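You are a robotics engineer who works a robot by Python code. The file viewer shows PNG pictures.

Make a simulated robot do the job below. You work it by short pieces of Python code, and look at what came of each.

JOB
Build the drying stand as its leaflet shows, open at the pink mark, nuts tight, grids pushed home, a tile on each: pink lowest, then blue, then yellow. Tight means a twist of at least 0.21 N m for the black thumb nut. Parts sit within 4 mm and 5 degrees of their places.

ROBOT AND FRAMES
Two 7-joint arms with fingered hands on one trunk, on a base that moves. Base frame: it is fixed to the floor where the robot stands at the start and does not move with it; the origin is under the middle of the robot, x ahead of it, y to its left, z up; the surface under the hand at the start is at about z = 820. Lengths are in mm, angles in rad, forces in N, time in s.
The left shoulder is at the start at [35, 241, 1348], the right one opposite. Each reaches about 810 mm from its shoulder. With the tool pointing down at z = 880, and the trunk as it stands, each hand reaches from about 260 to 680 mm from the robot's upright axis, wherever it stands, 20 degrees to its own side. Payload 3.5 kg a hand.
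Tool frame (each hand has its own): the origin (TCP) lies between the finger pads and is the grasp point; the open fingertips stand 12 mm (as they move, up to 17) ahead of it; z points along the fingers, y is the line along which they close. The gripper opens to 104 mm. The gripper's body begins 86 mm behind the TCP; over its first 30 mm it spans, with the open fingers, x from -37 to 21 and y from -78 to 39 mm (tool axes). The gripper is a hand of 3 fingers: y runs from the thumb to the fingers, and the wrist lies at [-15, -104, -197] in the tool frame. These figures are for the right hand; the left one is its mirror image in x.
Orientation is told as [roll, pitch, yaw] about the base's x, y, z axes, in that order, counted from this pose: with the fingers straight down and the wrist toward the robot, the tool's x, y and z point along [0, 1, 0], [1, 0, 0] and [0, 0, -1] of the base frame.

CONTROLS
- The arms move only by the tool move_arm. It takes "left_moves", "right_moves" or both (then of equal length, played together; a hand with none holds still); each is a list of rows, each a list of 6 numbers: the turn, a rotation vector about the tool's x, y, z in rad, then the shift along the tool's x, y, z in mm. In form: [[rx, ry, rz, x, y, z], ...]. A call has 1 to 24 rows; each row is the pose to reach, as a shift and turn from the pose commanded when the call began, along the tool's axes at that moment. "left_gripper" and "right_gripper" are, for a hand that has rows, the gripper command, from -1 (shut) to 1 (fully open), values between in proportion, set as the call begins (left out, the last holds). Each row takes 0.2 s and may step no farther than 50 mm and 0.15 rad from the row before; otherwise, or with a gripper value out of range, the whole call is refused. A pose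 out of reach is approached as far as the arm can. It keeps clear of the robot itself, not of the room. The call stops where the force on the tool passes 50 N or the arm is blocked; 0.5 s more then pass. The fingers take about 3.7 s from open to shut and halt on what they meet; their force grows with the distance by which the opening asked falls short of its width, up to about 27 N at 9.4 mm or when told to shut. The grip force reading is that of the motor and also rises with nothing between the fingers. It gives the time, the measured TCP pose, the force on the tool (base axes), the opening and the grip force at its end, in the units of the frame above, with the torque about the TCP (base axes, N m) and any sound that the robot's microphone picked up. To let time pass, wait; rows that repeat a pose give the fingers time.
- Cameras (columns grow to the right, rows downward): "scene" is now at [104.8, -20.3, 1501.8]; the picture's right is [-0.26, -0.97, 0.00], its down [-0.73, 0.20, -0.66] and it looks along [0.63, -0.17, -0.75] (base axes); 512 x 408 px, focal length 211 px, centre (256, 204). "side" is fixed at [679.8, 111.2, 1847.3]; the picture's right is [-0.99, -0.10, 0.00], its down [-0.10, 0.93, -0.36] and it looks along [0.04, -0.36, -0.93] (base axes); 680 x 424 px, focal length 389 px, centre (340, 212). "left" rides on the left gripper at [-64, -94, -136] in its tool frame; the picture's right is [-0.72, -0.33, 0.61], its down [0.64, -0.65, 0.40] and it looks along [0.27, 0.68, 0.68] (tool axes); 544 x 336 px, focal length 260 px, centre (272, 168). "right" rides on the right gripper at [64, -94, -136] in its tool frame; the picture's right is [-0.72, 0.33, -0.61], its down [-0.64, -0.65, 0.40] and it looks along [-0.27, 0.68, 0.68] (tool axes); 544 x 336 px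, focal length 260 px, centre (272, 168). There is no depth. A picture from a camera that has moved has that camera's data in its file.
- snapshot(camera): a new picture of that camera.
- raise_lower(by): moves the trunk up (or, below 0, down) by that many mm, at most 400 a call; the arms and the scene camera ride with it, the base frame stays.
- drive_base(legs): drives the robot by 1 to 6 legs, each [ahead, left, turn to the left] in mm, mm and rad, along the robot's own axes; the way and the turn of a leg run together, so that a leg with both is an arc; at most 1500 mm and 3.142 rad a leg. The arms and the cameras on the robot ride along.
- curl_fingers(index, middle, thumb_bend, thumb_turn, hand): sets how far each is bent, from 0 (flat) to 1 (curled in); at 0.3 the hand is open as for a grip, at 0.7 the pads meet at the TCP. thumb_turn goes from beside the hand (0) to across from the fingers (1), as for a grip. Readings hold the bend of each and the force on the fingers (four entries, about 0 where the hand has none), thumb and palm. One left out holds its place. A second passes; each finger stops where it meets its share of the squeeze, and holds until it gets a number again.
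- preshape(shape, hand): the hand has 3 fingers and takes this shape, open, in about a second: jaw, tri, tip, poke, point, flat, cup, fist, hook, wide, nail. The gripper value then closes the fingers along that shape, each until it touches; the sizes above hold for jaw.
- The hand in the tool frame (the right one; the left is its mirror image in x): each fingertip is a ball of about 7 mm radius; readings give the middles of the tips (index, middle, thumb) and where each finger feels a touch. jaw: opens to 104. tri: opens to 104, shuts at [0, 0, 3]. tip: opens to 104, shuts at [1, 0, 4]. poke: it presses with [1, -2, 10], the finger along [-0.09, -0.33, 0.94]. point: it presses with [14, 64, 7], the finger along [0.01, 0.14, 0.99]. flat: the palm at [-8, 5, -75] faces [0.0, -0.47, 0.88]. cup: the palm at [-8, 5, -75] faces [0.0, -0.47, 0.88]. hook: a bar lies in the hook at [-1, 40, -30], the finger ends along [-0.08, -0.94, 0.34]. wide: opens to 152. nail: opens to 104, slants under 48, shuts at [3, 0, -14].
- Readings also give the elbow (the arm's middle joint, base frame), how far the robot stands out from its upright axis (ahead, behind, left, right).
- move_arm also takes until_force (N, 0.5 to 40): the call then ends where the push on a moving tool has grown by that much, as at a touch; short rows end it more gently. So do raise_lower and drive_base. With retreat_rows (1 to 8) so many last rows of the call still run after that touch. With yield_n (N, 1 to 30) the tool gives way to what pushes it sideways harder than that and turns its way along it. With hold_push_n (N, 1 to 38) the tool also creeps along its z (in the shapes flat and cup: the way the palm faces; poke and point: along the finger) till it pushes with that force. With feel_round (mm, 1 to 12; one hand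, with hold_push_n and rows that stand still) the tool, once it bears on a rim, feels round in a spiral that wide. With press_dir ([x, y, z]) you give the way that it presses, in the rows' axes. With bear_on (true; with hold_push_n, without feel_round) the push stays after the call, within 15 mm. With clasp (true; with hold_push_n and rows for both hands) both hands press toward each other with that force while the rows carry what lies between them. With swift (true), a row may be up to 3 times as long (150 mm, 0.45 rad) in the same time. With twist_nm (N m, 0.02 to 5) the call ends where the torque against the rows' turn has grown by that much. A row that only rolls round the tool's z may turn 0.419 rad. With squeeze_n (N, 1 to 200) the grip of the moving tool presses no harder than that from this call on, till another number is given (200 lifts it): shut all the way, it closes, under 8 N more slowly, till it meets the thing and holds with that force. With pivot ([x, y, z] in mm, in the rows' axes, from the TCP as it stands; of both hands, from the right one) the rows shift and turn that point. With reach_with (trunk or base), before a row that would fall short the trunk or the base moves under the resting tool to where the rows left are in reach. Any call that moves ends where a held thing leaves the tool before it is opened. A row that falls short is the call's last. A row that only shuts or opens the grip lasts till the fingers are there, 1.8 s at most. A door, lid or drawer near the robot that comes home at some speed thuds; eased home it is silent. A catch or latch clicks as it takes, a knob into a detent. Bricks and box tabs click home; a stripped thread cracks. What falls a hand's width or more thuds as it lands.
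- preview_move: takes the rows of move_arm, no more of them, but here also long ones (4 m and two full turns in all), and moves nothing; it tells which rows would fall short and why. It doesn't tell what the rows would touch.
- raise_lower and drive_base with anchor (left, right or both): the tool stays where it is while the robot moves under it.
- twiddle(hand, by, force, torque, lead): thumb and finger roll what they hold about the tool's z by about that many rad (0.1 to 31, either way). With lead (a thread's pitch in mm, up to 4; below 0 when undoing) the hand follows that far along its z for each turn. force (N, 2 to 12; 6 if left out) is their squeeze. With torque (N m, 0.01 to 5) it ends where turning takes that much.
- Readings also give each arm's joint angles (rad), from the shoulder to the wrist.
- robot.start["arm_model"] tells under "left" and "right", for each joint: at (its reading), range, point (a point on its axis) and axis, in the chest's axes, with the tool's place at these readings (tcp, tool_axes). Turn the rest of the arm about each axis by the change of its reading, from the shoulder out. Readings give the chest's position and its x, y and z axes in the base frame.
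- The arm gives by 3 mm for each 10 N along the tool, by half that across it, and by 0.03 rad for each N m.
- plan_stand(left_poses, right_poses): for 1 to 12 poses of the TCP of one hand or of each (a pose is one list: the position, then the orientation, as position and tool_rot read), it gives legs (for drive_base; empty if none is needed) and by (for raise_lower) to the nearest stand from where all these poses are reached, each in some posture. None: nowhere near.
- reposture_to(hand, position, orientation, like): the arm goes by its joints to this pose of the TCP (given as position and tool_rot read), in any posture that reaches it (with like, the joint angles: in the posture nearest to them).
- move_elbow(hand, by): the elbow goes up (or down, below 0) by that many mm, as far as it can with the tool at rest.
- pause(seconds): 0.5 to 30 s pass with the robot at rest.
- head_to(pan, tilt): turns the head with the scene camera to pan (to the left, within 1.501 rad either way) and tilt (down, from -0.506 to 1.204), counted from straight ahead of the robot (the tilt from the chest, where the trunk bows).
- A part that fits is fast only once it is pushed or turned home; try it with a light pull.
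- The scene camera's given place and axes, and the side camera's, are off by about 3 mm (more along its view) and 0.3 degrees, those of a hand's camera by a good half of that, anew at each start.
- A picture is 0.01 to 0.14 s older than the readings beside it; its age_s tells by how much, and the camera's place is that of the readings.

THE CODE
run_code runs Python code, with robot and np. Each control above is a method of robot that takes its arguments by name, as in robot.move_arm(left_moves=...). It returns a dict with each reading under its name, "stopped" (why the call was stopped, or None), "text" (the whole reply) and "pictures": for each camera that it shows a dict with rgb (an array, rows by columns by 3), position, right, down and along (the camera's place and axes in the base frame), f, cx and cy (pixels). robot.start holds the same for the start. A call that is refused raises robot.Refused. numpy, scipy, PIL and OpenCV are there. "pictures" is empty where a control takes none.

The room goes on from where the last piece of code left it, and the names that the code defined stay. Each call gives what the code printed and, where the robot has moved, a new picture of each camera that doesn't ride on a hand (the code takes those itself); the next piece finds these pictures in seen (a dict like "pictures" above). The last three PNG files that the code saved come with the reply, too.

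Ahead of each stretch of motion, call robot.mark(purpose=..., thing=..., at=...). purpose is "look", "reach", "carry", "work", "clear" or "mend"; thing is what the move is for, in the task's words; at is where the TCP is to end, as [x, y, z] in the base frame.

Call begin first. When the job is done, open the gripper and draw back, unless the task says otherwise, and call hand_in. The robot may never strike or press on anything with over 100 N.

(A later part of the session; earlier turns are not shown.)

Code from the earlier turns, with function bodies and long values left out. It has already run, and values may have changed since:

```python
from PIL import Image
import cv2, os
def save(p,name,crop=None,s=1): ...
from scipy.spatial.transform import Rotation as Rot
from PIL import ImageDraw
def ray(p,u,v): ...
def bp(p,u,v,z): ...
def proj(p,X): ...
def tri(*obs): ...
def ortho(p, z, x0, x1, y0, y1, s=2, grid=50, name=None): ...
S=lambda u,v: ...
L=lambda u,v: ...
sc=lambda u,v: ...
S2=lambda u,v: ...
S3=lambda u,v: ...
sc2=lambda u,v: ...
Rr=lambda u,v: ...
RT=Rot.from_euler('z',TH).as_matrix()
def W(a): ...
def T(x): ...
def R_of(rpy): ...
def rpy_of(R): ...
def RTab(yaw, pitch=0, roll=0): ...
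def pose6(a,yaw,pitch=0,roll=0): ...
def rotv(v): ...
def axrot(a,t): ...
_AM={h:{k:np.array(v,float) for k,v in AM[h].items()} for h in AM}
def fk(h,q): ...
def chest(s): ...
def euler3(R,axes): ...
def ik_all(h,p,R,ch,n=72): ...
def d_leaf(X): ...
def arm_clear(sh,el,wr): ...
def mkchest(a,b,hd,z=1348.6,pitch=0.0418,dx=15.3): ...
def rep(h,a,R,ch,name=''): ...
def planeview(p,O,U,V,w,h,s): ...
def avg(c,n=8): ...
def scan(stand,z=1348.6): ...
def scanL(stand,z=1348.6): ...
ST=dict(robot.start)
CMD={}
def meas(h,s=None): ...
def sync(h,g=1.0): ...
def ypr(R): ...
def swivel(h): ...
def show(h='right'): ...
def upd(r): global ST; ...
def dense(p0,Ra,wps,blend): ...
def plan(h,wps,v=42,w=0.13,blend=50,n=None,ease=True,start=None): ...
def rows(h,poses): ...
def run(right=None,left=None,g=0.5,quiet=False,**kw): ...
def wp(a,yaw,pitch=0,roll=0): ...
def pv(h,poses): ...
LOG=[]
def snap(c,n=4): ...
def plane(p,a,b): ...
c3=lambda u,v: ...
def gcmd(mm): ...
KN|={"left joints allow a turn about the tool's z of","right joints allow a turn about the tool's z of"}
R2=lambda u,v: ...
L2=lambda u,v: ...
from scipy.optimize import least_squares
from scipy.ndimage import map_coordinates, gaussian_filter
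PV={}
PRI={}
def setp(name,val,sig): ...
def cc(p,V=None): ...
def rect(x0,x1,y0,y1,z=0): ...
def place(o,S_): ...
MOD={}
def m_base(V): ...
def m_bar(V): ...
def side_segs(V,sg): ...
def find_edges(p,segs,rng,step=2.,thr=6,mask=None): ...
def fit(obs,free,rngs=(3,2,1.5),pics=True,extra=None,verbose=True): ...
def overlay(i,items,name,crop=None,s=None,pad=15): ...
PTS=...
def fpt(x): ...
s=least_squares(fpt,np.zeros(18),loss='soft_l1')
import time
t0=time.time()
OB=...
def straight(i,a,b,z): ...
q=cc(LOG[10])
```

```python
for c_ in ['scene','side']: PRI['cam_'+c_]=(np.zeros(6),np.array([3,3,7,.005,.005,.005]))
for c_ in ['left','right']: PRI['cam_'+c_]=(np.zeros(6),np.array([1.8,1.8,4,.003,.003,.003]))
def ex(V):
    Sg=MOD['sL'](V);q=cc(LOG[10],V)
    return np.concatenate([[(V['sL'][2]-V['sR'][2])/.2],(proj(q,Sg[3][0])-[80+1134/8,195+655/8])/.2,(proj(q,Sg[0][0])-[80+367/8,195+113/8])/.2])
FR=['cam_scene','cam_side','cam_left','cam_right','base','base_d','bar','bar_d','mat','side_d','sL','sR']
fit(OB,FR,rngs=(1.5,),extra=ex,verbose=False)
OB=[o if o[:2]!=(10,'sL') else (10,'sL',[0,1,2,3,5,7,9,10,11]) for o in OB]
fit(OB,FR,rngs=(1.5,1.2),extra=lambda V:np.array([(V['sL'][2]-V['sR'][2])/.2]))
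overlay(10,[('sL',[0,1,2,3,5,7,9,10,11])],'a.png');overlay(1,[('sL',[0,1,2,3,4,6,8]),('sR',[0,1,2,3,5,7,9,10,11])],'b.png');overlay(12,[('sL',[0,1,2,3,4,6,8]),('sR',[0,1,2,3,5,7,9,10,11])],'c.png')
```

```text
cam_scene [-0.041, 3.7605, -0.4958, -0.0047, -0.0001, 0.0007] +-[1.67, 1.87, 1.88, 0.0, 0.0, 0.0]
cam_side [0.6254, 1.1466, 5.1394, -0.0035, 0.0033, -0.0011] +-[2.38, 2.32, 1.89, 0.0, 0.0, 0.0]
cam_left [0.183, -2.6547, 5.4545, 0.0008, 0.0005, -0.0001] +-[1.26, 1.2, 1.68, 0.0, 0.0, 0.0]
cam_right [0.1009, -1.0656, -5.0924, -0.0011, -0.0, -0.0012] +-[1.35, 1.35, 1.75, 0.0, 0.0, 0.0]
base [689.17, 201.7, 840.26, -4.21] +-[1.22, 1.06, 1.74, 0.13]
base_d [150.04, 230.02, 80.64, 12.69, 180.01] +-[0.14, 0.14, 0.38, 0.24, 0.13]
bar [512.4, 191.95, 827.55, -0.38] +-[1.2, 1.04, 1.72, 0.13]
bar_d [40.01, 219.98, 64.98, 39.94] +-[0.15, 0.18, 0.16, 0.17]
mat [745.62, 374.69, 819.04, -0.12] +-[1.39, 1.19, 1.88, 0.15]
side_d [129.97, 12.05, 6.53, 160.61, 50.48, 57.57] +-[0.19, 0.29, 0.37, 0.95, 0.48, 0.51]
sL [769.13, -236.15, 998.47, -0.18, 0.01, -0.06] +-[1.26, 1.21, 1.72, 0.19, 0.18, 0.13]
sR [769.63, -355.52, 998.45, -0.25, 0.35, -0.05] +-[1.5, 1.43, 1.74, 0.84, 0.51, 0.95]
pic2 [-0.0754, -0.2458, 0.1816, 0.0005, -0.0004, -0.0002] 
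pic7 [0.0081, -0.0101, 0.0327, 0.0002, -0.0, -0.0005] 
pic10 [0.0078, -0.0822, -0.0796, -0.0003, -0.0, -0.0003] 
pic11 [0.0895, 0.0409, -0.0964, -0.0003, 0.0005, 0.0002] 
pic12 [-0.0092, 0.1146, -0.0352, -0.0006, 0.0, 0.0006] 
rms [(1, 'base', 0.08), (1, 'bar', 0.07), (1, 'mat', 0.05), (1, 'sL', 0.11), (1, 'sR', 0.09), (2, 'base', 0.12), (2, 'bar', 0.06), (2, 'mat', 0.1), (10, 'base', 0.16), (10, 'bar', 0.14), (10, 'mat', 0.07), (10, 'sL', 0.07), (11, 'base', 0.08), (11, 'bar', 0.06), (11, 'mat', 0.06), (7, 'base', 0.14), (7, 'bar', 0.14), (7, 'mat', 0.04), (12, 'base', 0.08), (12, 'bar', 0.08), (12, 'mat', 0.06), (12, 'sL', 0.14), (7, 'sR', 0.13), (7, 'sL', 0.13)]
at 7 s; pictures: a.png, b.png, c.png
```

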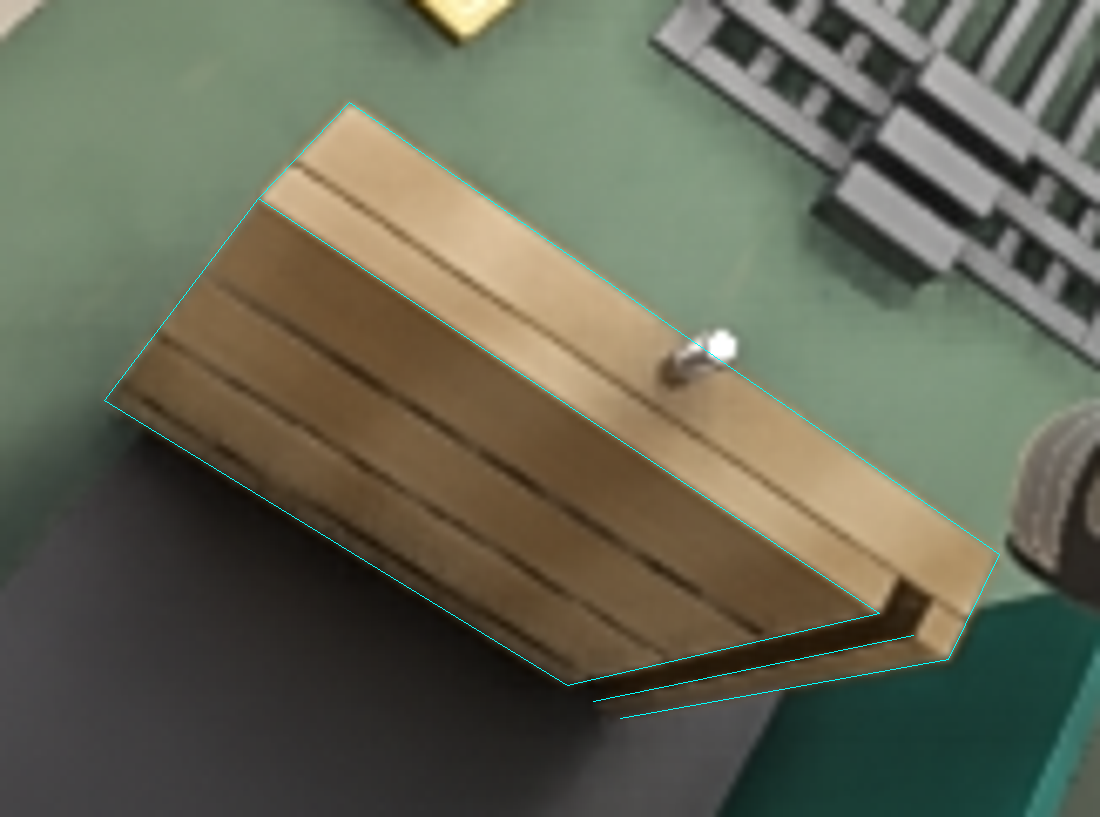

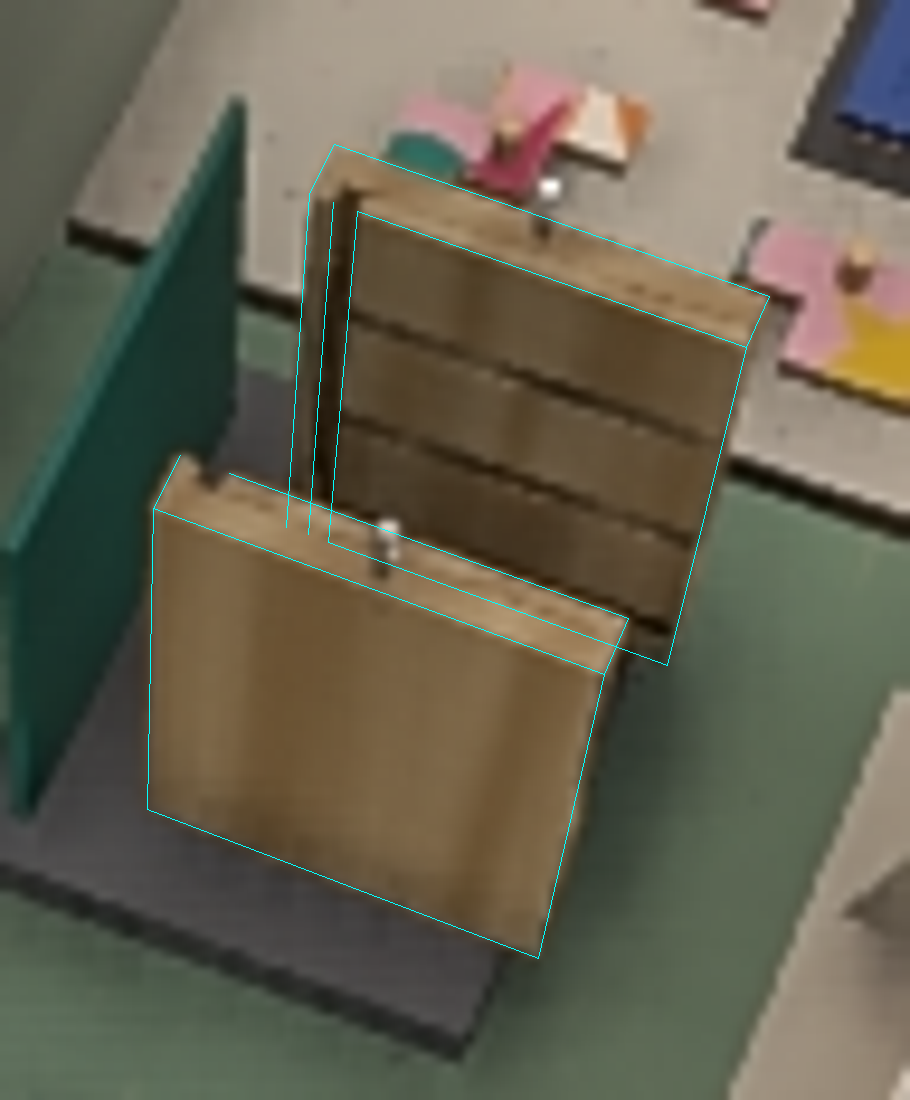

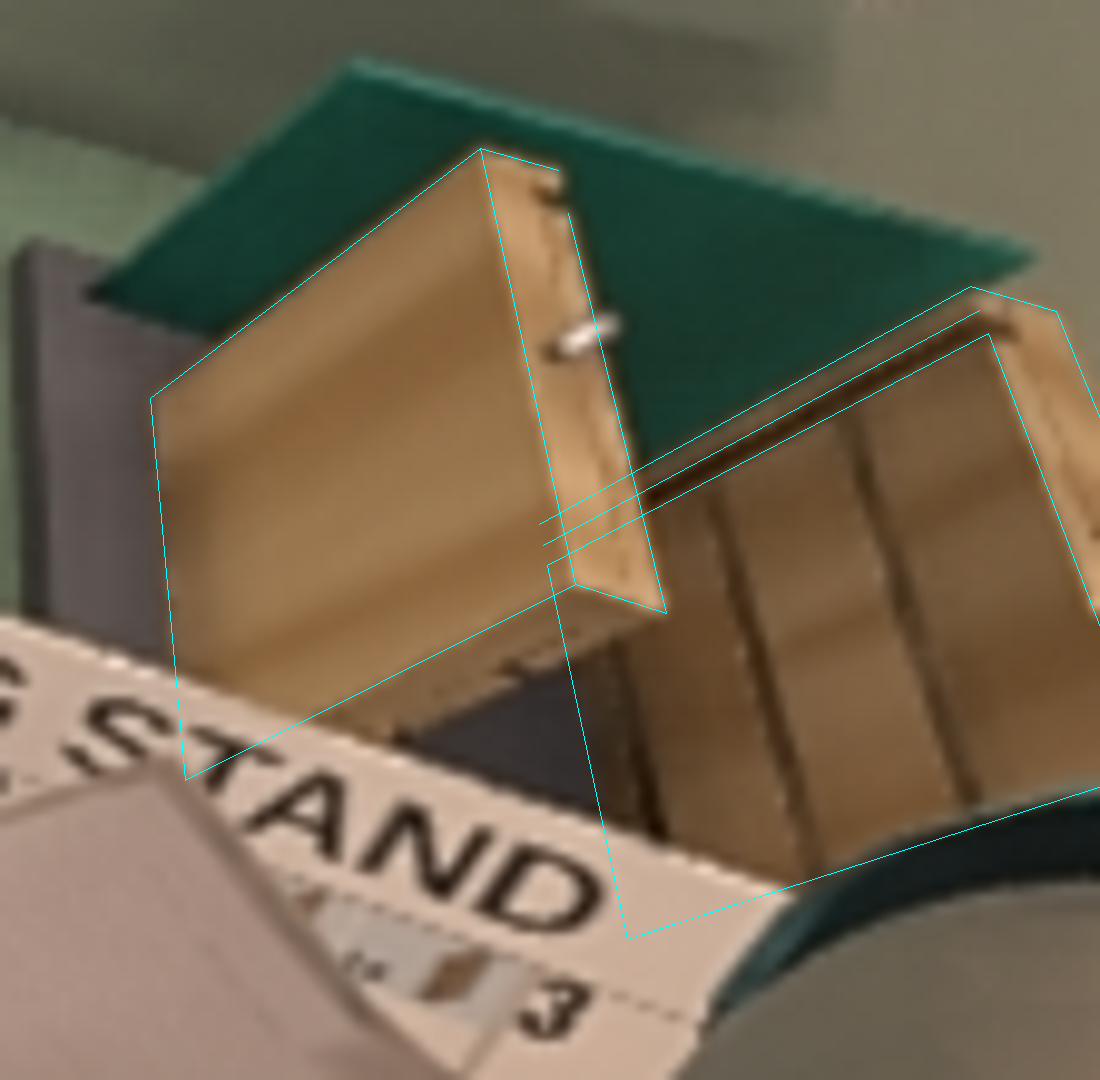

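```python
robot.mark(purpose='reach',thing='left side panel',at=W([769,-239.4,974]).tolist())
pr=plan('right',[wp([769,-239.4,1040],89.8),wp([769,-239.4,974],89.8)],v=35)
r=run(right=pr,right_gripper=gcmd(40));print(r['right_fingertips'])
pR=snap('right');print(pR['id'])
overlay(pR['id'],[('sL',[0,1,2,3,5,7,9,10,11])],'a.png',crop=(0,0,544,336),s=2.5)
```

```text
right t=8.6 tab [ 769.6 -239.3  973.5] ypr [89.7 -0.2  0.1] F [ 0.1 -0.4 -0.4] M [0.02 0.02 0.02] gap 40.1 grip 0.1 ff [0.0, 0.0, 0.1, 0.0, 0.1, 0.1]
   q [-0.623, 0.855, 0.855, 1.433, 1.677, -1.539, -1.573] swivel 65 d 475 clear 45 chest z 1348.3 stopped None
[[6.0, 26.6, 3.7], [-10.5, 27.6, 4.4], [0.2, -27.8, 3.0]]
14
at 9 s; pictures: scene, side, a.png
```

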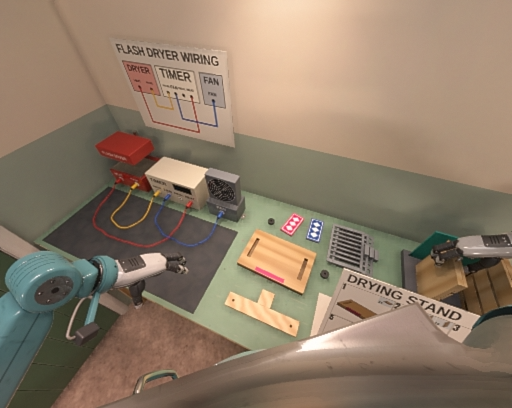

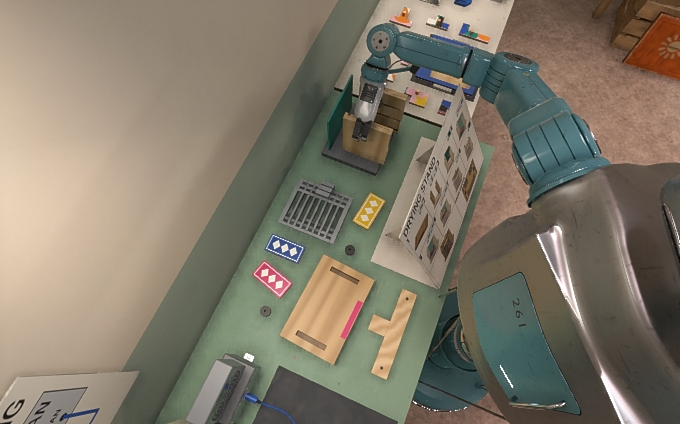

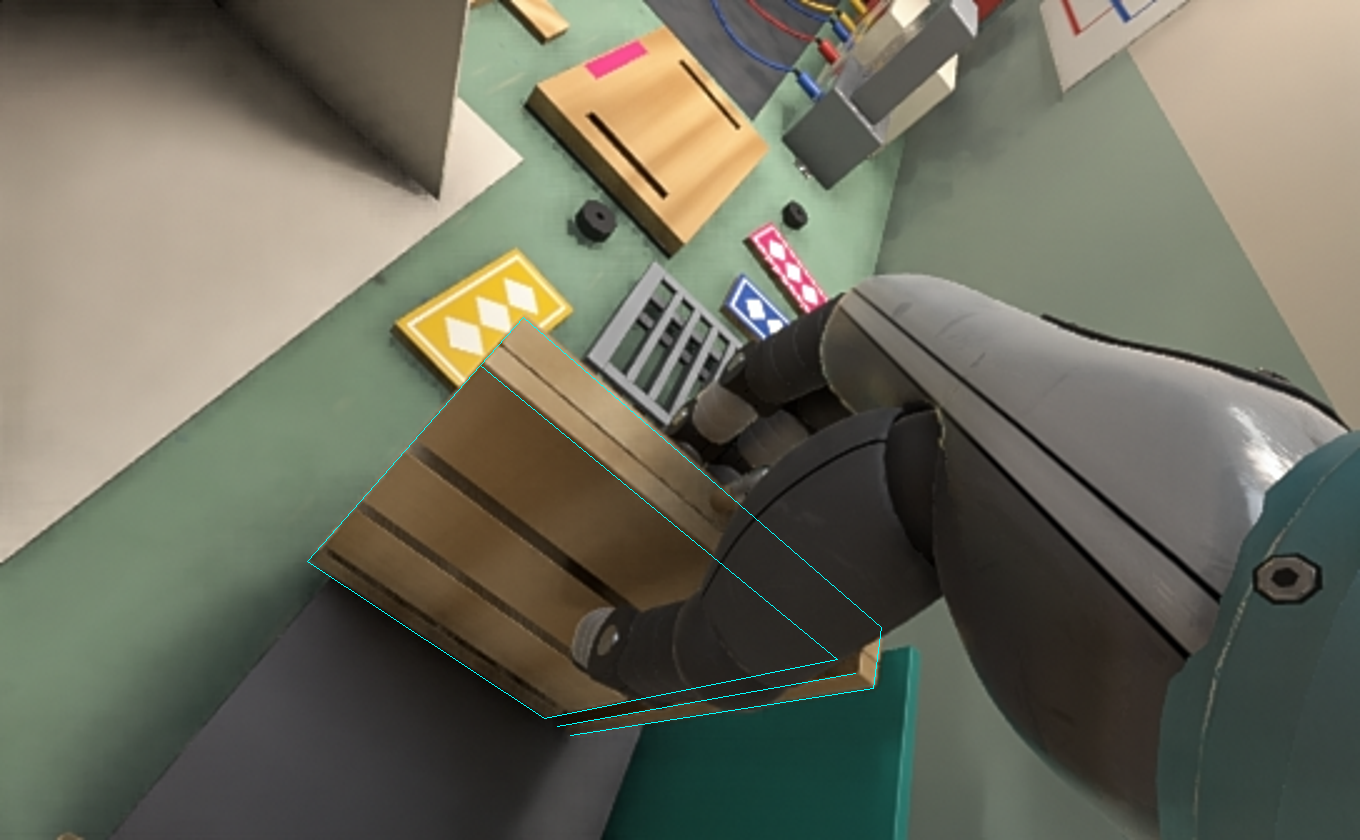

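```python
def jac(h,q):
    p,R,pts,axs=fk(h,q);return p,R,np.concatenate([np.cross(axs,p-pts).T/1000,axs.T]),pts
def simq(h,q,poses,ch,start=None,sub=3,k=0,qref=None,Wt=None):
    q=np.array(q,float);c,Rc=ch;out=[];rg=_AM[h]['range'];Wt=np.ones(7) if Wt is None else Wt
    p0,Ra,_,_=fk(h,q)
    for p1,R1 in poses:
        p1=Rc.T@(p1-c);R1=Rc.T@R1;rv=Rot.from_matrix(R1@Ra.T).as_rotvec()
        for t in np.arange(1,sub+1)/sub:
            pt=p0+t*(p1-p0);Rt=rotv(t*rv)@Ra
            for it in range(2):
                p,R,J,_=jac(h,q);e=np.concatenate([(pt-p)/1000,Rot.from_matrix(Rt@R.T).as_rotvec()])
                Jp=(Wt[:,None]*J.T)@np.linalg.inv(J@(Wt[:,None]*J.T)+1e-6*np.eye(6));dq=Jp@e
                if k: dq+=(np.eye(7)-Jp@J)@(qref-q)*k/sub/2
                q=np.clip(q+dq,rg[:,0],rg[:,1])
        p0,Ra=p1,R1;out.append(q.copy())
    return out
def swq(h,q,ch):
    c,Rc=ch;_,_,pts,_=fk(h,q);u=pts[5]-pts[1];d=np.linalg.norm(u);u/=d
    dn=np.array([0,0,-1.]);dn-=u*(dn@u);dn/=np.linalg.norm(dn);ou=np.cross(u,dn)*(1 if h=='left' else -1);e=pts[3]-pts[1];Q=pts@Rc.T+c
    return np.degrees(np.arctan2(e@ou,e@dn)),d,arm_clear(Q[1],Q[3],Q[5])
HIST=[('right',LOG[3]['st'],LOG[4]['st'],9),('left',LOG[3]['st'],LOG[4]['st'],9),('right',LOG[4]['st'],LOG[8]['st'],9),('right',LOG[10]['st'],LOG[14]['st'],7)]
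for h,s0,s1,n in HIST:
    ps_=plan(h,[meas(h,s1)],n=n,start=meas(h,s0));ch=chest(s1)
    print(h,'from %.0f true %.1f'%(swq(h,s0[h+'_joint angles'],ch)[0],swq(h,s1[h+'_joint angles'],ch)[0]),
      [(nm,k,round(float(swq(h,simq(h,s0[h+'_joint angles'],ps_,ch,k=k,qref=qr)[-1],ch)[0]),1)) for nm,qr in [('mid',_AM[h]['range'].mean(1)),('home',_AM[h]['at'])] for k in (0,.05,.5)])
```

```text
right from 57 true 57.5 [('mid', 0, 57.3), ('mid', 0.05, 56.7), ('mid', 0.5, 115.5), ('home', 0, 57.3), ('home', 0.05, 54.1), ('home', 0.5, 45.3)]
left from 6 true 39.2 [('mid', 0, 21.0), ('mid', 0.05, 34.3), ('mid', 0.5, 68.2), ('home', 0, 21.0), ('home', 0.05, 20.3), ('home', 0.5, 16.8)]
right from 57 true 55.1 [('mid', 0, 48.1), ('mid', 0.05, 40.2), ('mid', 0.5, 32.5), ('home', 0, 48.1), ('home', 0.05, 39.8), ('home', 0.5, 32.6)]
right from 55 true 64.7 [('mid', 0, 65.8), ('mid', 0.05, 51.8), ('mid', 0.5, 39.3), ('home', 0, 65.8), ('home', 0.05, 51.6), ('home', 0.5, 42.2)]
at 9 s; pictures: none, as the robot has not moved
```

```python
def sim(h,poses,every=2):
    ch=chest(ST);qs=simq(h,ST[h+'_joint angles'],poses,ch);rg=_AM[h]['range']
    print('sim sw/d/clear/margin',' '.join('%d/%d/%d/%.2f'%(*swq(h,q,ch),np.minimum(q-rg[:,0],rg[:,1]-q).min()) for q in qs[::-1][::every][::-1]),np.round(qs[-1],2))
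    return qs
def hold(h,n=1): return [CMD[h]]*n
r=run(right=hold('right',1),right_gripper=-1,g=0);print(r['right_fingertips'])
def Bf(x,y,z):  # stand (base part) frame -> table frame
    o=PV['base'];return o[:3]+Rot.from_euler('z',np.radians(o[3])).apply([x,y,z])
yb=PV['base'][3]
tg=Bf(0,90-3.25,160-24.5+30)
pr=plan('right',[wp([769,-239.4,1040],89.8),wp([750,60,1050],88),wp(tg+[0,0,35],90+yb),wp(tg,90+yb)],blend=[35,80,40])
pv('right',pr);sim('right',pr);
```

```text
extra {'left_mean force': [0.08, 0.12, -0.05], 'right_mean force': [0.17, 0.05, 0.18], 'right_touch': [[6.4, 10.2, 4.1], [-11.0, 9.6, 4.7], [1.5, -9.2, 3.2]]}
right t=10.9 tab [ 770.  -239.2  973.9] ypr [89.7 -0.3  0. ] F [0.3 0.8 0.4] M [ 0.06 -0.03  0.01] gap 12.6 grip 27.0 ff [15.5, 9.9, 0.0, 0.0, 25.2, 0.1]
   q [-0.623, 0.855, 0.857, 1.435, 1.677, -1.538, -1.573] swivel 65 d 475 clear 45 chest z 1348.3 stopped None
[[6.9, 13.4, 3.2], [-10.1, 14.8, 3.6], [1.2, -12.7, 3.7]]
16 rows: every row is in reach
sim sw/d/clear/margin 62/447/75/0.39 62/398/72/0.51 64/362/58/0.51 69/342/58/0.43 65/335/42/0.40 53/344/13/0.44 45/371/1/0.55 43/395/-16/0.67 [ 0.58  0.49 -0.65  1.85  0.8  -1.29 -0.08]
at 11 s; pictures: scene, side
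```

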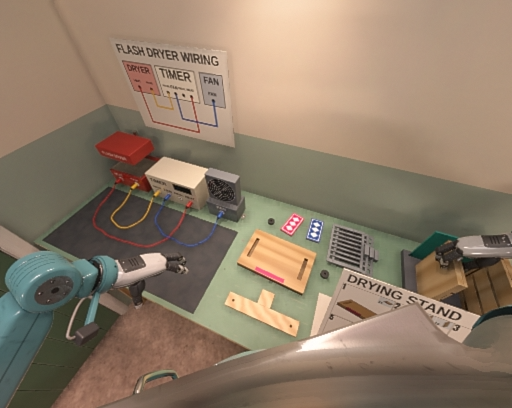

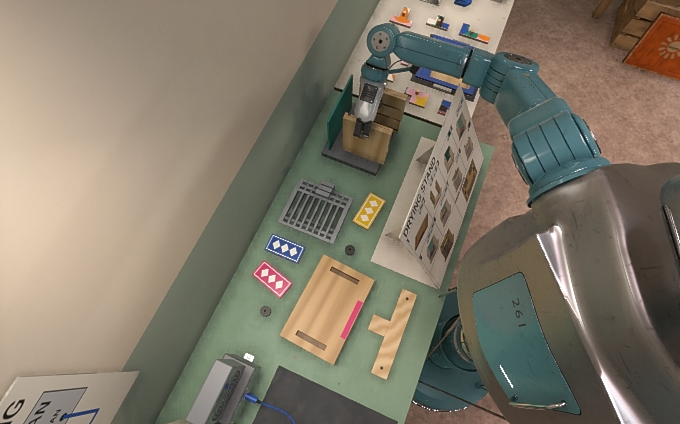

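```python
def q_at(h,pose,sw,qnear):
    k=ik_all(h,*pose,chest(ST));s=[x for x in k['sol'] if abs(x[3]-sw)<2.6 and x[0][5]<0]
    return min(s,key=lambda x:np.linalg.norm(x[0]-qnear))
def sim2(h,q,poses,every=2):
    ch=chest(ST);qs=simq(h,q,poses,ch);rg=_AM[h]['range']
    print('  ',' '.join('%d/%d/%d/%.2f'%(*swq(h,q,ch),np.minimum(q-rg[:,0],rg[:,1]-q).min()) for q in qs[::-1][::every][::-1]),np.round(qs[-1],2));return qs[-1]
for sw in [90,100,110,120]:
    x=q_at('right',CMD['right'],sw,ST['right_joint angles']);print(sw,np.round(x[0],2),x[2][2]-ST['right_elbow'][2])
    q=sim2('right',x[0],pr)
    p2=plan('right',[wp(tg+[0,0,60],86),wp([769,-352,1070],90),wp([769,-352,974],90)],start=pr[-1]);q=sim2('right',q,p2)
    p3=plan('right',[wp([769,-352,1040],90),wp([683,115,1040],86),wp([683,115,974],86)],start=p2[-1]);q=sim2('right',q,p3)
```

```text
90 [-0.98  1.04  0.8   1.44  2.02 -1.25 -1.65] 67.81238895437536
   84/447/119/0.06 85/398/126/0.06 89/362/139/0.07 97/342/164/0.06 106/335/155/0.02 115/343/151/0.00 122/369/174/0.00 128/390/182/0.00 [-1.15  2.57  0.72  1.87  0.79 -0.31  1.08]
   133/369/170/0.00 133/330/151/0.18 139/309/153/0.28 149/309/160/0.28 158/330/166/0.26 165/367/173/0.27 171/418/181/0.34 176/476/189/0.47 177/530/181/0.68 170/546/147/0.72 [-0.26  1.68 -1.15  0.91  0.31  1.28  0.56]
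   174/539/164/0.71 176/483/168/0.55 170/419/154/0.42 163/363/142/0.37 153/318/131/0.33 140/292/121/0.22 125/292/102/0.22 121/316/86/0.00 [-1.15  2.03  0.51  2.19  0.45 -0.3   0.92]
100 [-1.15  1.12  0.82  1.44  2.17 -1.15 -1.72] 94.93532467431328
   87/447/125/0.00 87/398/131/0.00 91/362/144/0.00 97/342/165/0.00 106/335/157/0.00 114/343/151/0.00 122/369/174/0.00 128/390/182/0.00 [-1.15  2.57  0.72  1.87  0.79 -0.31  1.08]
   133/369/170/0.00 133/330/151/0.18 139/309/153/0.28 149/309/160/0.28 158/330/166/0.26 165/367/173/0.27 171/418/181/0.34 176/476/189/0.47 177/530/181/0.68 170/546/147/0.72 [-0.26  1.68 -1.15  0.91  0.31  1.28  0.56]
   174/539/164/0.71 176/483/168/0.55 170/419/154/0.42 163/363/142/0.37 153/318/131/0.33 140/292/121/0.22 125/292/102/0.22 121/316/86/0.00 [-1.15  2.03  0.51  2.19  0.45 -0.3   0.92]
110 [ 1.78  1.95 -2.27  1.44  2.33 -1.05 -1.8 ] 121.02582636006287
   101/447/146/0.54 100/398/154/0.59 100/362/162/0.51 100/342/164/0.43 100/335/155/0.40 100/344/141/0.44 98/371/154/0.55 98/395/141/0.67 [ 1.44  0.75 -1.83  1.85  1.02 -0.65  0.5 ]
   98/369/171/0.54 98/330/151/0.38 98/309/153/0.29 97/309/160/0.29 96/330/166/0.38 95/367/161/0.52 94/418/159/0.45 94/476/160/0.47 101/530/141/0.47 109/546/110/0.11 [ 2.04  1.92 -2.45  0.91  2.37 -1.39 -2.12]
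   106/539/124/0.28 98/483/142/0.49 98/419/140/0.45 99/363/140/0.50 101/318/131/0.33 101/292/121/0.22 102/292/102/0.22 107/319/60/0.33 [ 1.38  1.28 -2.    2.18  0.86 -0.47  0.36]
120 [ 1.52  1.88 -2.15  1.44  2.52 -0.97 -1.9 ] 145.29114732033372
   110/447/158/0.49 108/398/165/0.60 106/362/168/0.51 101/342/164/0.43 97/335/155/0.40 93/344/141/0.44 90/371/152/0.55 89/395/131/0.67 [ 1.27  0.77 -1.61  1.85  1.02 -0.76  0.39]
   89/369/166/0.54 91/330/151/0.38 95/309/153/0.29 99/309/160/0.29 103/330/166/0.38 104/367/173/0.54 104/418/173/0.48 104/476/174/0.50 112/530/153/0.40 125/546/123/0.09 [ 1.8   1.83 -2.47  0.91  2.64 -1.32 -2.22]
   119/539/136/0.30 109/483/155/0.48 108/419/151/0.49 108/363/142/0.52 108/318/131/0.33 104/292/121/0.22 99/292/102/0.22 102/319/60/0.33 [ 1.12  1.3  -1.71  2.18  0.92 -0.53  0.26]
at 11 s; pictures: none, as the robot has not moved
```

```python
KN|={'left_mean force','right_mean force'}
pG=snap('right')
robot.mark(purpose='carry',thing='left side panel',at=W(Bf(0,86.75,135.5)).tolist())
pr=plan('right',[wp([769,-239.4,994],89.8)],v=10,ease=False)
pr+=plan('right',[wp([769,-239.4,1050],89.8),wp([745,50,1055],88)],blend=45,start=pr[-1],v=40)
sim('right',pr)
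r=run(right=pr)
pR=snap('right');pL=snap('left');pc=snap('scene');ps=snap('side');print(pR['id'])
save(pR,'a.png',None,2.5)
for sw in [70,80,90,100,110]:
    x=q_at('right',CMD['right'],sw,ST['right_joint angles']);print(sw,np.round(x[0],2),x[2][2]-ST['right_elbow'][2])
```

```text
sim sw/d/clear/margin 64/471/48/0.46 63/466/56/0.44 61/441/80/0.38 61/396/74/0.49 64/360/63/0.51 68/339/60/0.41 72/333/70/0.39 [-0.16  1.17  0.12  2.12  1.46 -1.1  -0.47]
  extra {'right_touch': [[6.6, 10.7, 3.6], [-10.8, 10.1, 4.1], [1.0, -9.0, 3.0]]}
  off by [-2.94   2.222 -1.111]
right t=13.9 tab [ 742.1   52.2 1053.9] ypr [88.1  0.3  0. ] F [-0.4 -0.2 -1.8] M [0.02 0.01 0.01] gap 13.0 grip 26.5 ff [15.6, 9.5, 0.1, 0.0, 25.1, 0.0]
   q [-0.162, 1.192, 0.098, 2.133, 1.464, -1.082, -0.459] swivel 74 d 331 clear 75 chest z 1348.2 stopped None
16
70 [-0.15  1.14  0.12  2.13  1.44 -1.14 -0.47] -13.86073345870932
80 [-0.19  1.28  0.07  2.13  1.51 -0.98 -0.45] 24.906602659342525
90 [-0.21  1.43 -0.01  2.13  1.58 -0.83 -0.45] 64.71585666119358
100 [-1.04  1.58  0.73  2.13  1.67 -0.67 -0.46] 104.35744450845232
110 [-0.4   1.73 -0.    2.13  1.78 -0.51 -0.5 ] 142.62687661399104
at 14 s; pictures: scene, side, a.png
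```

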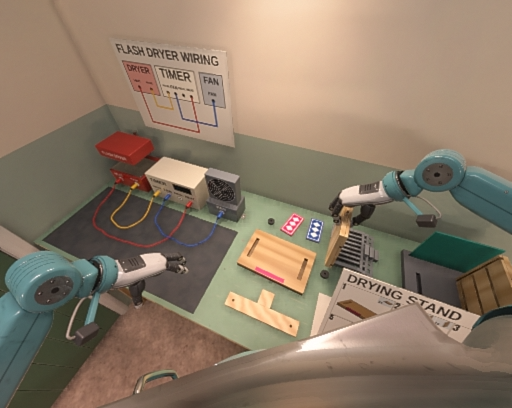

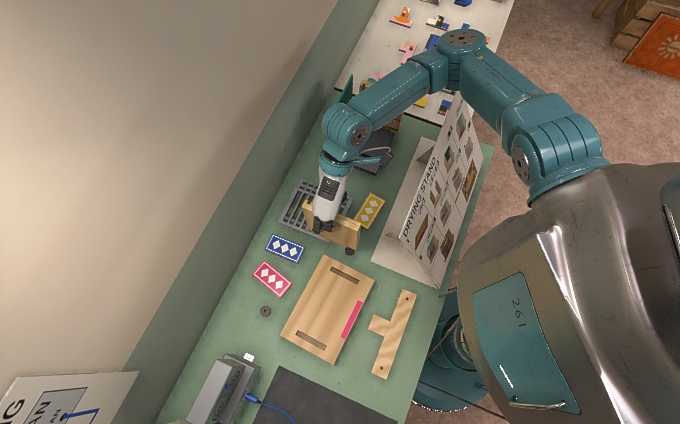

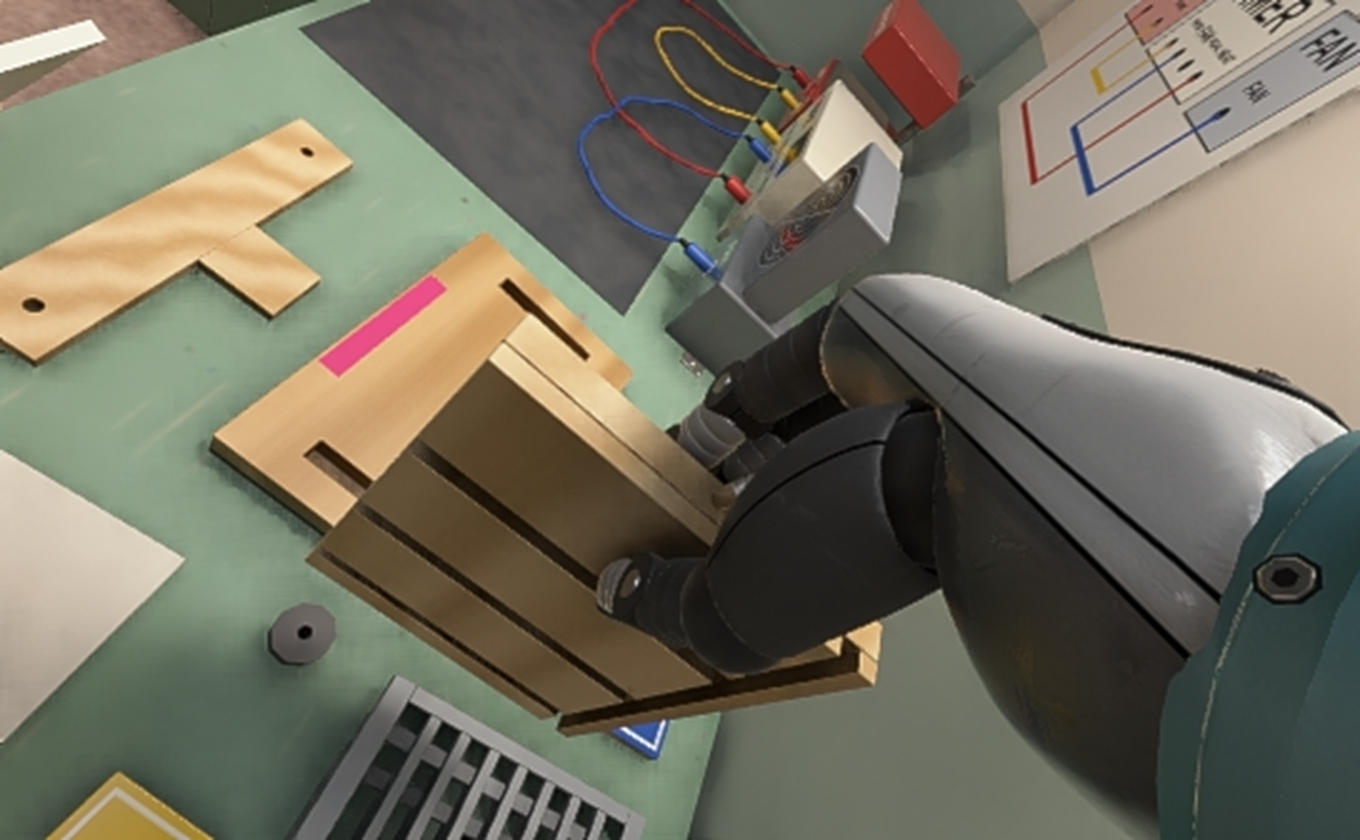

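```python
KN|={'right_touch','left_touch'}
tg=Bf(0,86.75,135.5+32)
pr=plan('right',[wp(tg+[0,0,45],90+yb),wp(tg,90+yb)],blend=40)
for sw in [75,80,85,90]:
    x=q_at('right',CMD['right'],sw,ST['right_joint angles']);print(sw);q=sim2('right',x[0],pr,1)
pr=plan('right',[wp(tg+[0,-20,70],90+yb)]);q=sim2('right',ST['right_joint angles'],pr,1)
for sw in [50,70,90,100,110]:
    x=q_at('right',pr[-1],sw,q);print(sw,np.round(x[0],2),T(x[2]))
OB+=[(14,'base',None),(14,'sL',[0,2,3,5,9,7]),(16,'base',[0,1,3,4,5,6,7,8]),(16,'bar',None),(16,'mat',None)]
def handmask(p):
    m=np.zeros((336,544),np.uint8)
    poly=np.array([(1360,410),(1050,305),(900,262),(835,280),(720,350),(650,430),(690,480),(720,510),(690,550),(600,550),(560,640),(640,720),(760,720),(830,660),(885,615),(935,600),(1000,750),(1150,840),(1360,840)])/2.5
    cv2.fillPoly(m,[poly.astype(np.int32)],1);p['mask']=m
handmask(LOG[14]);handmask(LOG[16]);handmask(LOG[15])
p,R=meas('right');setp('sLh',list(T(p)+[0,3.25,24.5])+[-1.9,0,0],[20,20,20,5,5,5]);MOD['sLh']=lambda V:place(V['sLh'],side_segs(V,1))
m0=LOG[16]['mask'].copy();cv2.fillPoly(LOG[16]['mask'],[(np.array([(527,300),(295,562),(560,745),(890,690),(890,615)])/2.5).astype(np.int32)],1)
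fit(OB,FR,rngs=(2,1.2),extra=lambda V:np.array([(V['sL'][2]-V['sR'][2])/.2,(V['mat'][2]-820.5)/1.5]))
LOG[16]['mask']=m0
fit([(16,'sLh',[0,1,2,3,5,7,9,10,11]),(18,'sLh',[4,6,8]),(19,'sLh',[4,8])],['sLh'],pics=False)
def inhand(name,i):
    p,R=LOG[i]['tool'];o=PV[name];ang=np.radians([o[5],o[4],o[3]]);Ro=RT@Rot.from_euler('xyz',ang).as_matrix()
    return R.T@(W(o[:3])-p),R.T@Ro
print(inhand('sLh',16))
overlay(18,['sLh'],'a.png');overlay(17,['sLh','base'],'b.png')
```

```text
75
   72/329/73/0.37 65/328/49/0.37 59/332/31/0.39 53/341/20/0.42 49/354/15/0.48 46/371/11/0.56 44/390/-2/0.64 45/395/-8/0.66 [ 0.6   0.51 -0.68  1.85  0.81 -1.28 -0.06]
80
   76/329/89/0.37 68/328/58/0.37 60/332/38/0.39 55/341/26/0.42 50/354/20/0.48 47/371/16/0.56 46/390/2/0.64 46/395/-3/0.66 [ 0.61  0.53 -0.71  1.85  0.82 -1.26 -0.05]
85
   79/329/102/0.37 69/328/65/0.37 62/332/43/0.39 56/341/31/0.42 52/354/24/0.48 48/371/20/0.56 47/390/5/0.64 47/395/0/0.66 [ 0.62  0.54 -0.72  1.85  0.83 -1.25 -0.04]
90
   82/329/110/0.37 71/328/70/0.37 63/332/47/0.39 57/341/34/0.42 52/354/27/0.48 49/371/22/0.56 48/390/8/0.64 48/395/2/0.66 [ 0.63  0.55 -0.73  1.85  0.83 -1.24 -0.03]
   71/328/70/0.37 65/325/51/0.36 59/327/36/0.36 54/332/27/0.39 50/342/24/0.43 46/356/23/0.49 46/362/23/0.51 [ 0.69  0.58 -0.62  2.    0.92 -1.44  0.03]
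50 [ 0.73  0.62 -0.68  2.    0.95 -1.39  0.06] [ 677.662  -92.46  1163.371]
70 [ 1.02  0.8  -1.08  2.    1.08 -1.14  0.23] [ 714.311 -113.132 1230.382]
90 [ 1.43  0.87 -1.59  2.    1.16 -0.86  0.39] [ 735.239 -113.271 1306.689]
100 [ 1.64  0.85 -1.85  2.    1.19 -0.72  0.47] [ 738.935 -105.537 1345.465]
110 [ 1.83  0.79 -2.1   2.    1.21 -0.58  0.56] [ 737.922  -92.861 1383.087]
cam_scene [-0.0486, 3.5575, -1.4062, -0.0046, -0.0005, 0.0005] +-[1.63, 1.81, 1.51, 0.0, 0.0, 0.0]
cam_side [0.7008, 0.8231, 4.313, -0.0038, 0.0035, -0.0014] +-[2.36, 2.27, 1.47, 0.0, 0.0, 0.0]
cam_left [-0.1557, -2.7129, 4.459, 0.0008, 0.0001, 0.0] +-[1.12, 1.13, 1.33, 0.0, 0.0, 0.0]
cam_right [0.5281, -0.7582, -5.0949, 0.0003, -0.0012, -0.0011] +-[1.16, 1.13, 1.32, 0.0, 0.0, 0.0]
base [688.74, 201.89, 841.23, -4.26] +-[1.14, 1.02, 1.14, 0.11]
base_d [150.0, 230.05, 80.72, 12.47, 180.02] +-[0.14, 0.14, 0.34, 0.23, 0.13]
bar [511.93, 192.1, 828.5, -0.39] +-[1.13, 1.01, 1.12, 0.12]
bar_d [40.01, 220.0, 64.98, 39.97] +-[0.14, 0.17, 0.14, 0.16]
mat [745.09, 374.89, 819.99, -0.1] +-[1.26, 1.13, 1.14, 0.14]
side_d [129.89, 12.05, 6.55, 160.62, 50.37, 57.44] +-[0.17, 0.29, 0.35, 0.75, 0.46, 0.48]
sL [768.77, -235.87, 999.36, -0.17, -0.04, 0.0] +-[1.19, 1.14, 1.24, 0.15, 0.13, 0.1]
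sR [769.34, -355.21, 999.34, -0.23, 0.37, -0.06] +-[1.42, 1.36, 1.26, 0.83, 0.51, 0.95]
pic2 [-0.1091, -0.2125, 0.2229, 0.0004, -0.0006, -0.0002] 
pic7 [0.0229, -0.0085, 0.0412, 0.0002, 0.0001, -0.0005] 
pic10 [-0.0325, -0.5395, -0.0916, -0.0005, 0.0006, 0.0002] 
pic11 [0.097, 0.0032, -0.1532, -0.0002, 0.0007, 0.0002] 
pic12 [-0.0242, 0.1074, -0.0484, -0.0006, -0.0001, 0.0005] 
pic14 [0.0418, 0.2392, -0.2035, 0.0012, -0.001, 0.0] 
pic16 [0.0314, 0.2418, 0.2155, -0.0006, 0.0001, -0.0005] 
rms [(1, 'base', 0.08), (1, 'bar', 0.07), (1, 'mat', 0.05), (1, 'sL', 0.11), (1, 'sR', 0.09), (2, 'base', 0.13), (2, 'bar', 0.06), (2, 'mat', 0.09), (10, 'base', 0.17), (10, 'bar', 0.14), (10, 'mat', 0.09), (10, 'sL', 0.09), (11, 'base', 0.1), (11, 'bar', 0.06), (11, 'mat', 0.05), (7, 'base', 0.13), (7, 'bar', 0.15), (7, 'mat', 0.04), (12, 'base', 0.08), (12, 'bar', 0.08), (12, 'mat', 0.06), (12, 'sL', 0.14), (7, 'sR', 0.13), (7, 'sL', 0.14), (14, 'base', 0.21), (14, 'sL', 0.12), (16, 'base', 0.08), (16, 'bar', 0.05), (16, 'mat', 0.05)]
sLh [741.68, 56.48, 1079.46, -1.78, 0.57, -1.42] +-[0.1, 0.17, 0.2, 0.12, 0.09, 0.08]
rms [(16, 'sLh', 0.12), (18, 'sLh', 0.35), (19, 'sLh', 0.51)]
(array([  0.53 ,   4.129, -25.588]), array([[-1.   ,  0.002, -0.01 ],
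       [ 0.002,  1.   ,  0.02 ],
       [ 0.01 ,  0.02 , -1.   ]]))
at 14 s; pictures: a.png, b.png
```

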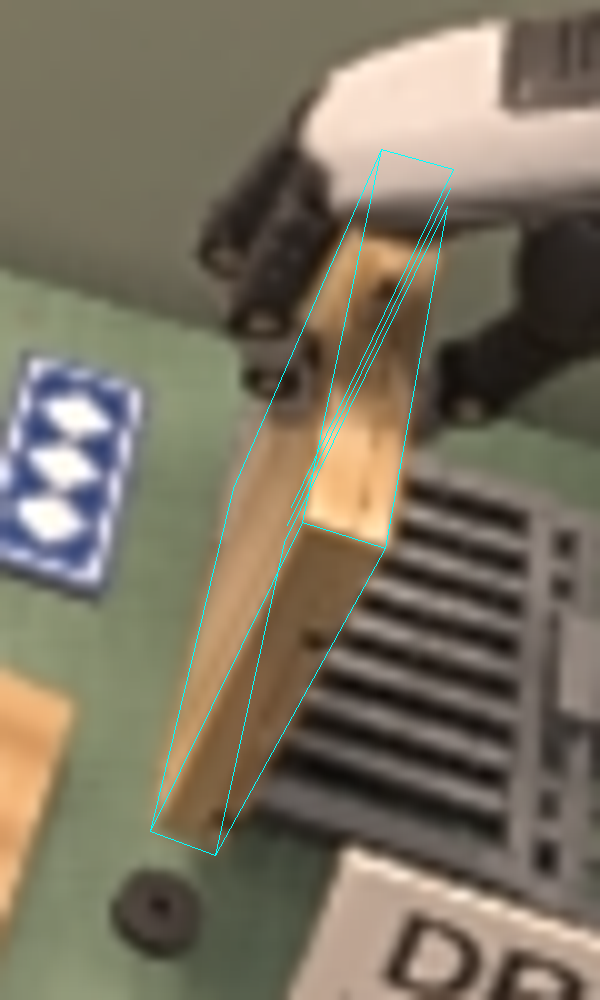

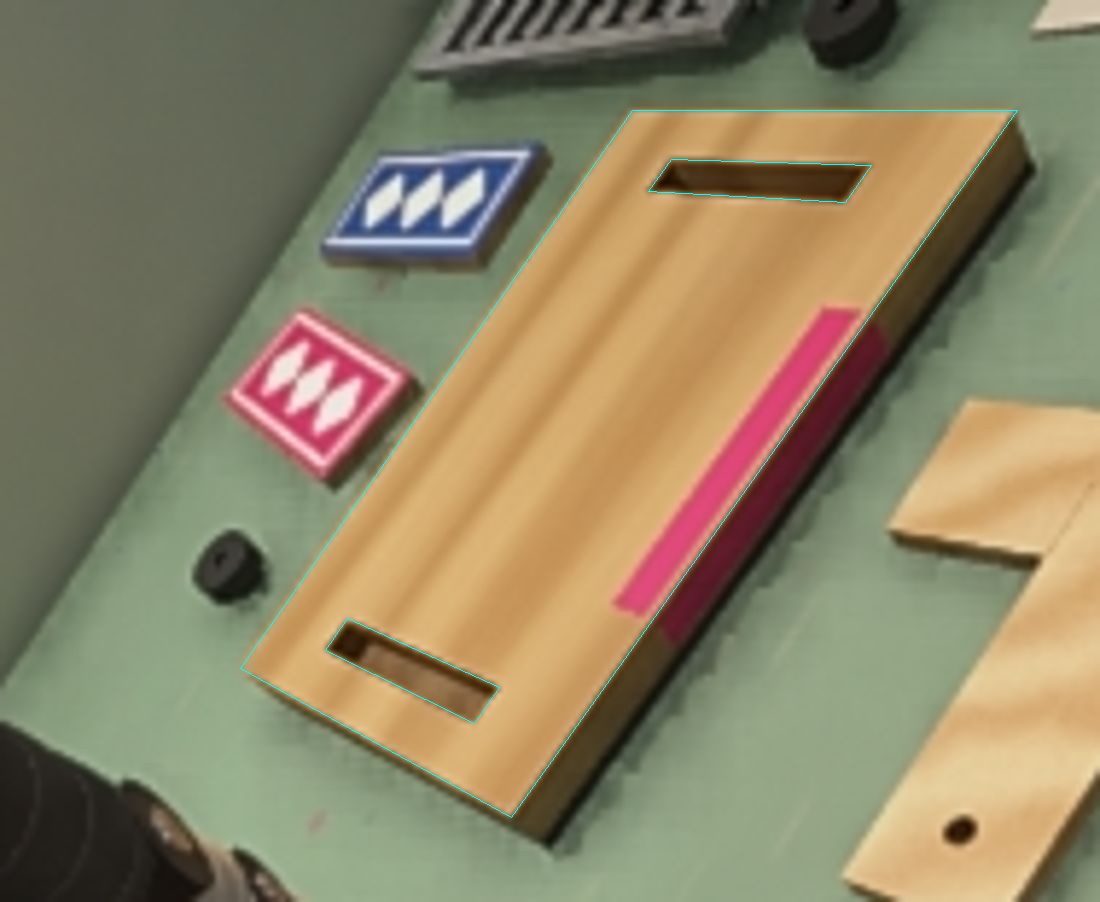

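```python
yb=PV['base'][3]
tg=Bf(0,86.75,135.5+26)
pr=plan('right',[wp(tg+[0,-15,80],90+yb)]);sim('right',pr,1)
r=run(right=pr,g=.3)
r=upd(robot.move_elbow(hand='right',by=float(1335-ST['right_elbow'][2])));show();print(T(meas('right')[0]-CMD['right'][0]))
```

```text
sim sw/d/clear/margin 71/328/70/0.37 65/325/51/0.36 59/327/36/0.36 53/333/29/0.39 49/343/26/0.43 46/358/26/0.50 45/364/26/0.52 [ 0.71  0.56 -0.63  1.99  0.92 -1.45  0.04]
  off by [ 1.225 -1.495  1.231]
right t=15.7 tab [ 696.4  271.9 1084. ] ypr [85.9  0.2  0.1] F [ 0.1 -0.2 -2.2] M [ 0.01 -0.03  0.03] gap 12.4 grip 26.9 ff [15.8, 9.7, 0.0, 0.0, 25.3, 0.1]
   q [0.721, 0.578, -0.637, 1.99, 0.941, -1.447, 0.04] swivel 47 d 365 clear 31 chest z 1348.2 stopped None
right t=17.7 tab [ 696.7  271.7 1083.6] ypr [85.9 -0.   0.2] F [-0.1  0.3 -3. ] M [ 0.   -0.01  0.03] gap 12.7 grip 27.4 ff [17.9, 9.5, 0.0, 0.0, 26.4, 0.0]
   q [1.573, 0.855, -1.747, 1.991, 1.211, -0.785, 0.422] swivel 96 d 364 clear 188 chest z 1348.0 stopped None
[ 1.153 -1.284  0.498]
at 18 s; pictures: scene, side
```

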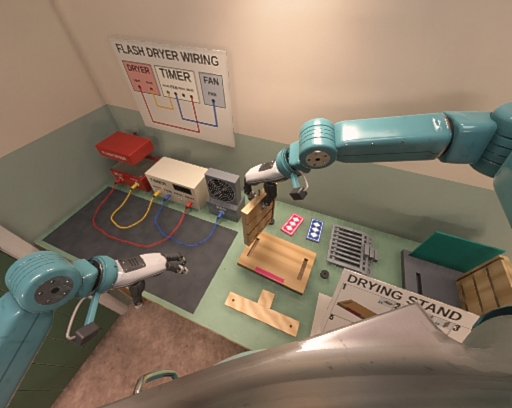

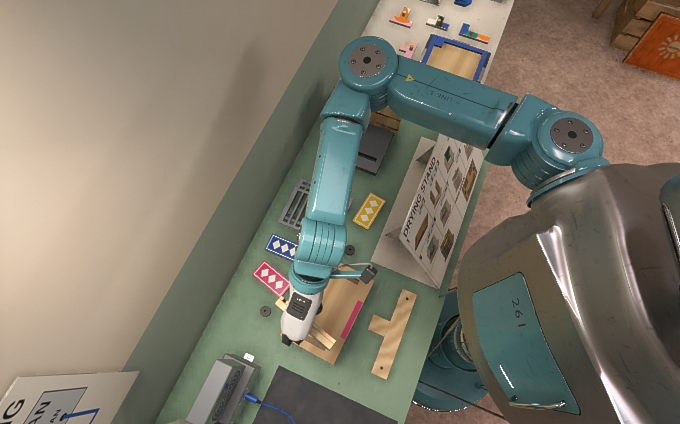

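```python
sync('right',.5)
r=run(right=plan('right',[wp(tg,90+yb)],v=30),g=.3)
pR=snap('right');pL=snap('left');pc=snap('scene');handmask(pR);print(pR['id'])
def obj_from_hand(name,ih):
    p,R=meas('right');Ro=RT.T@R@ih[1];e=np.degrees(Rot.from_matrix(Ro).as_euler('xyz'))
    setp(name,list(T(p+R@ih[0]))+[e[2],e[1],e[0]],[10,10,10,3,3,3])
ih=inhand('sLh',16);obj_from_hand('sLh',ih)
overlay(pL['id'],[('sLh',[4,5,6,8,12]),'base'],'a.png',crop=(245,50,345,150));overlay(pR['id'],['sLh','base'],'b.png');overlay(pc['id'],[('sLh',[0,1,2,4,5,7,9]),'base'],'c.png')
```

```text
right t=19.2 tab [ 694.8  289.3 1002.7] ypr [85.5 -0.1 -0.3] F [ 0.3  0.7 -2. ] M [0.01 0.01 0.01] gap 13.0 grip 27.0 ff [16.3, 10.5, 0.0, 0.0, 26.5, 0.0]
   q [1.408, 0.75, -1.801, 1.85, 1.0, -0.665, 0.503] swivel 97 d 395 clear 138 chest z 1348.1 stopped None
20
at 19 s; pictures: scene, side, a.png, b.png, c.png
```

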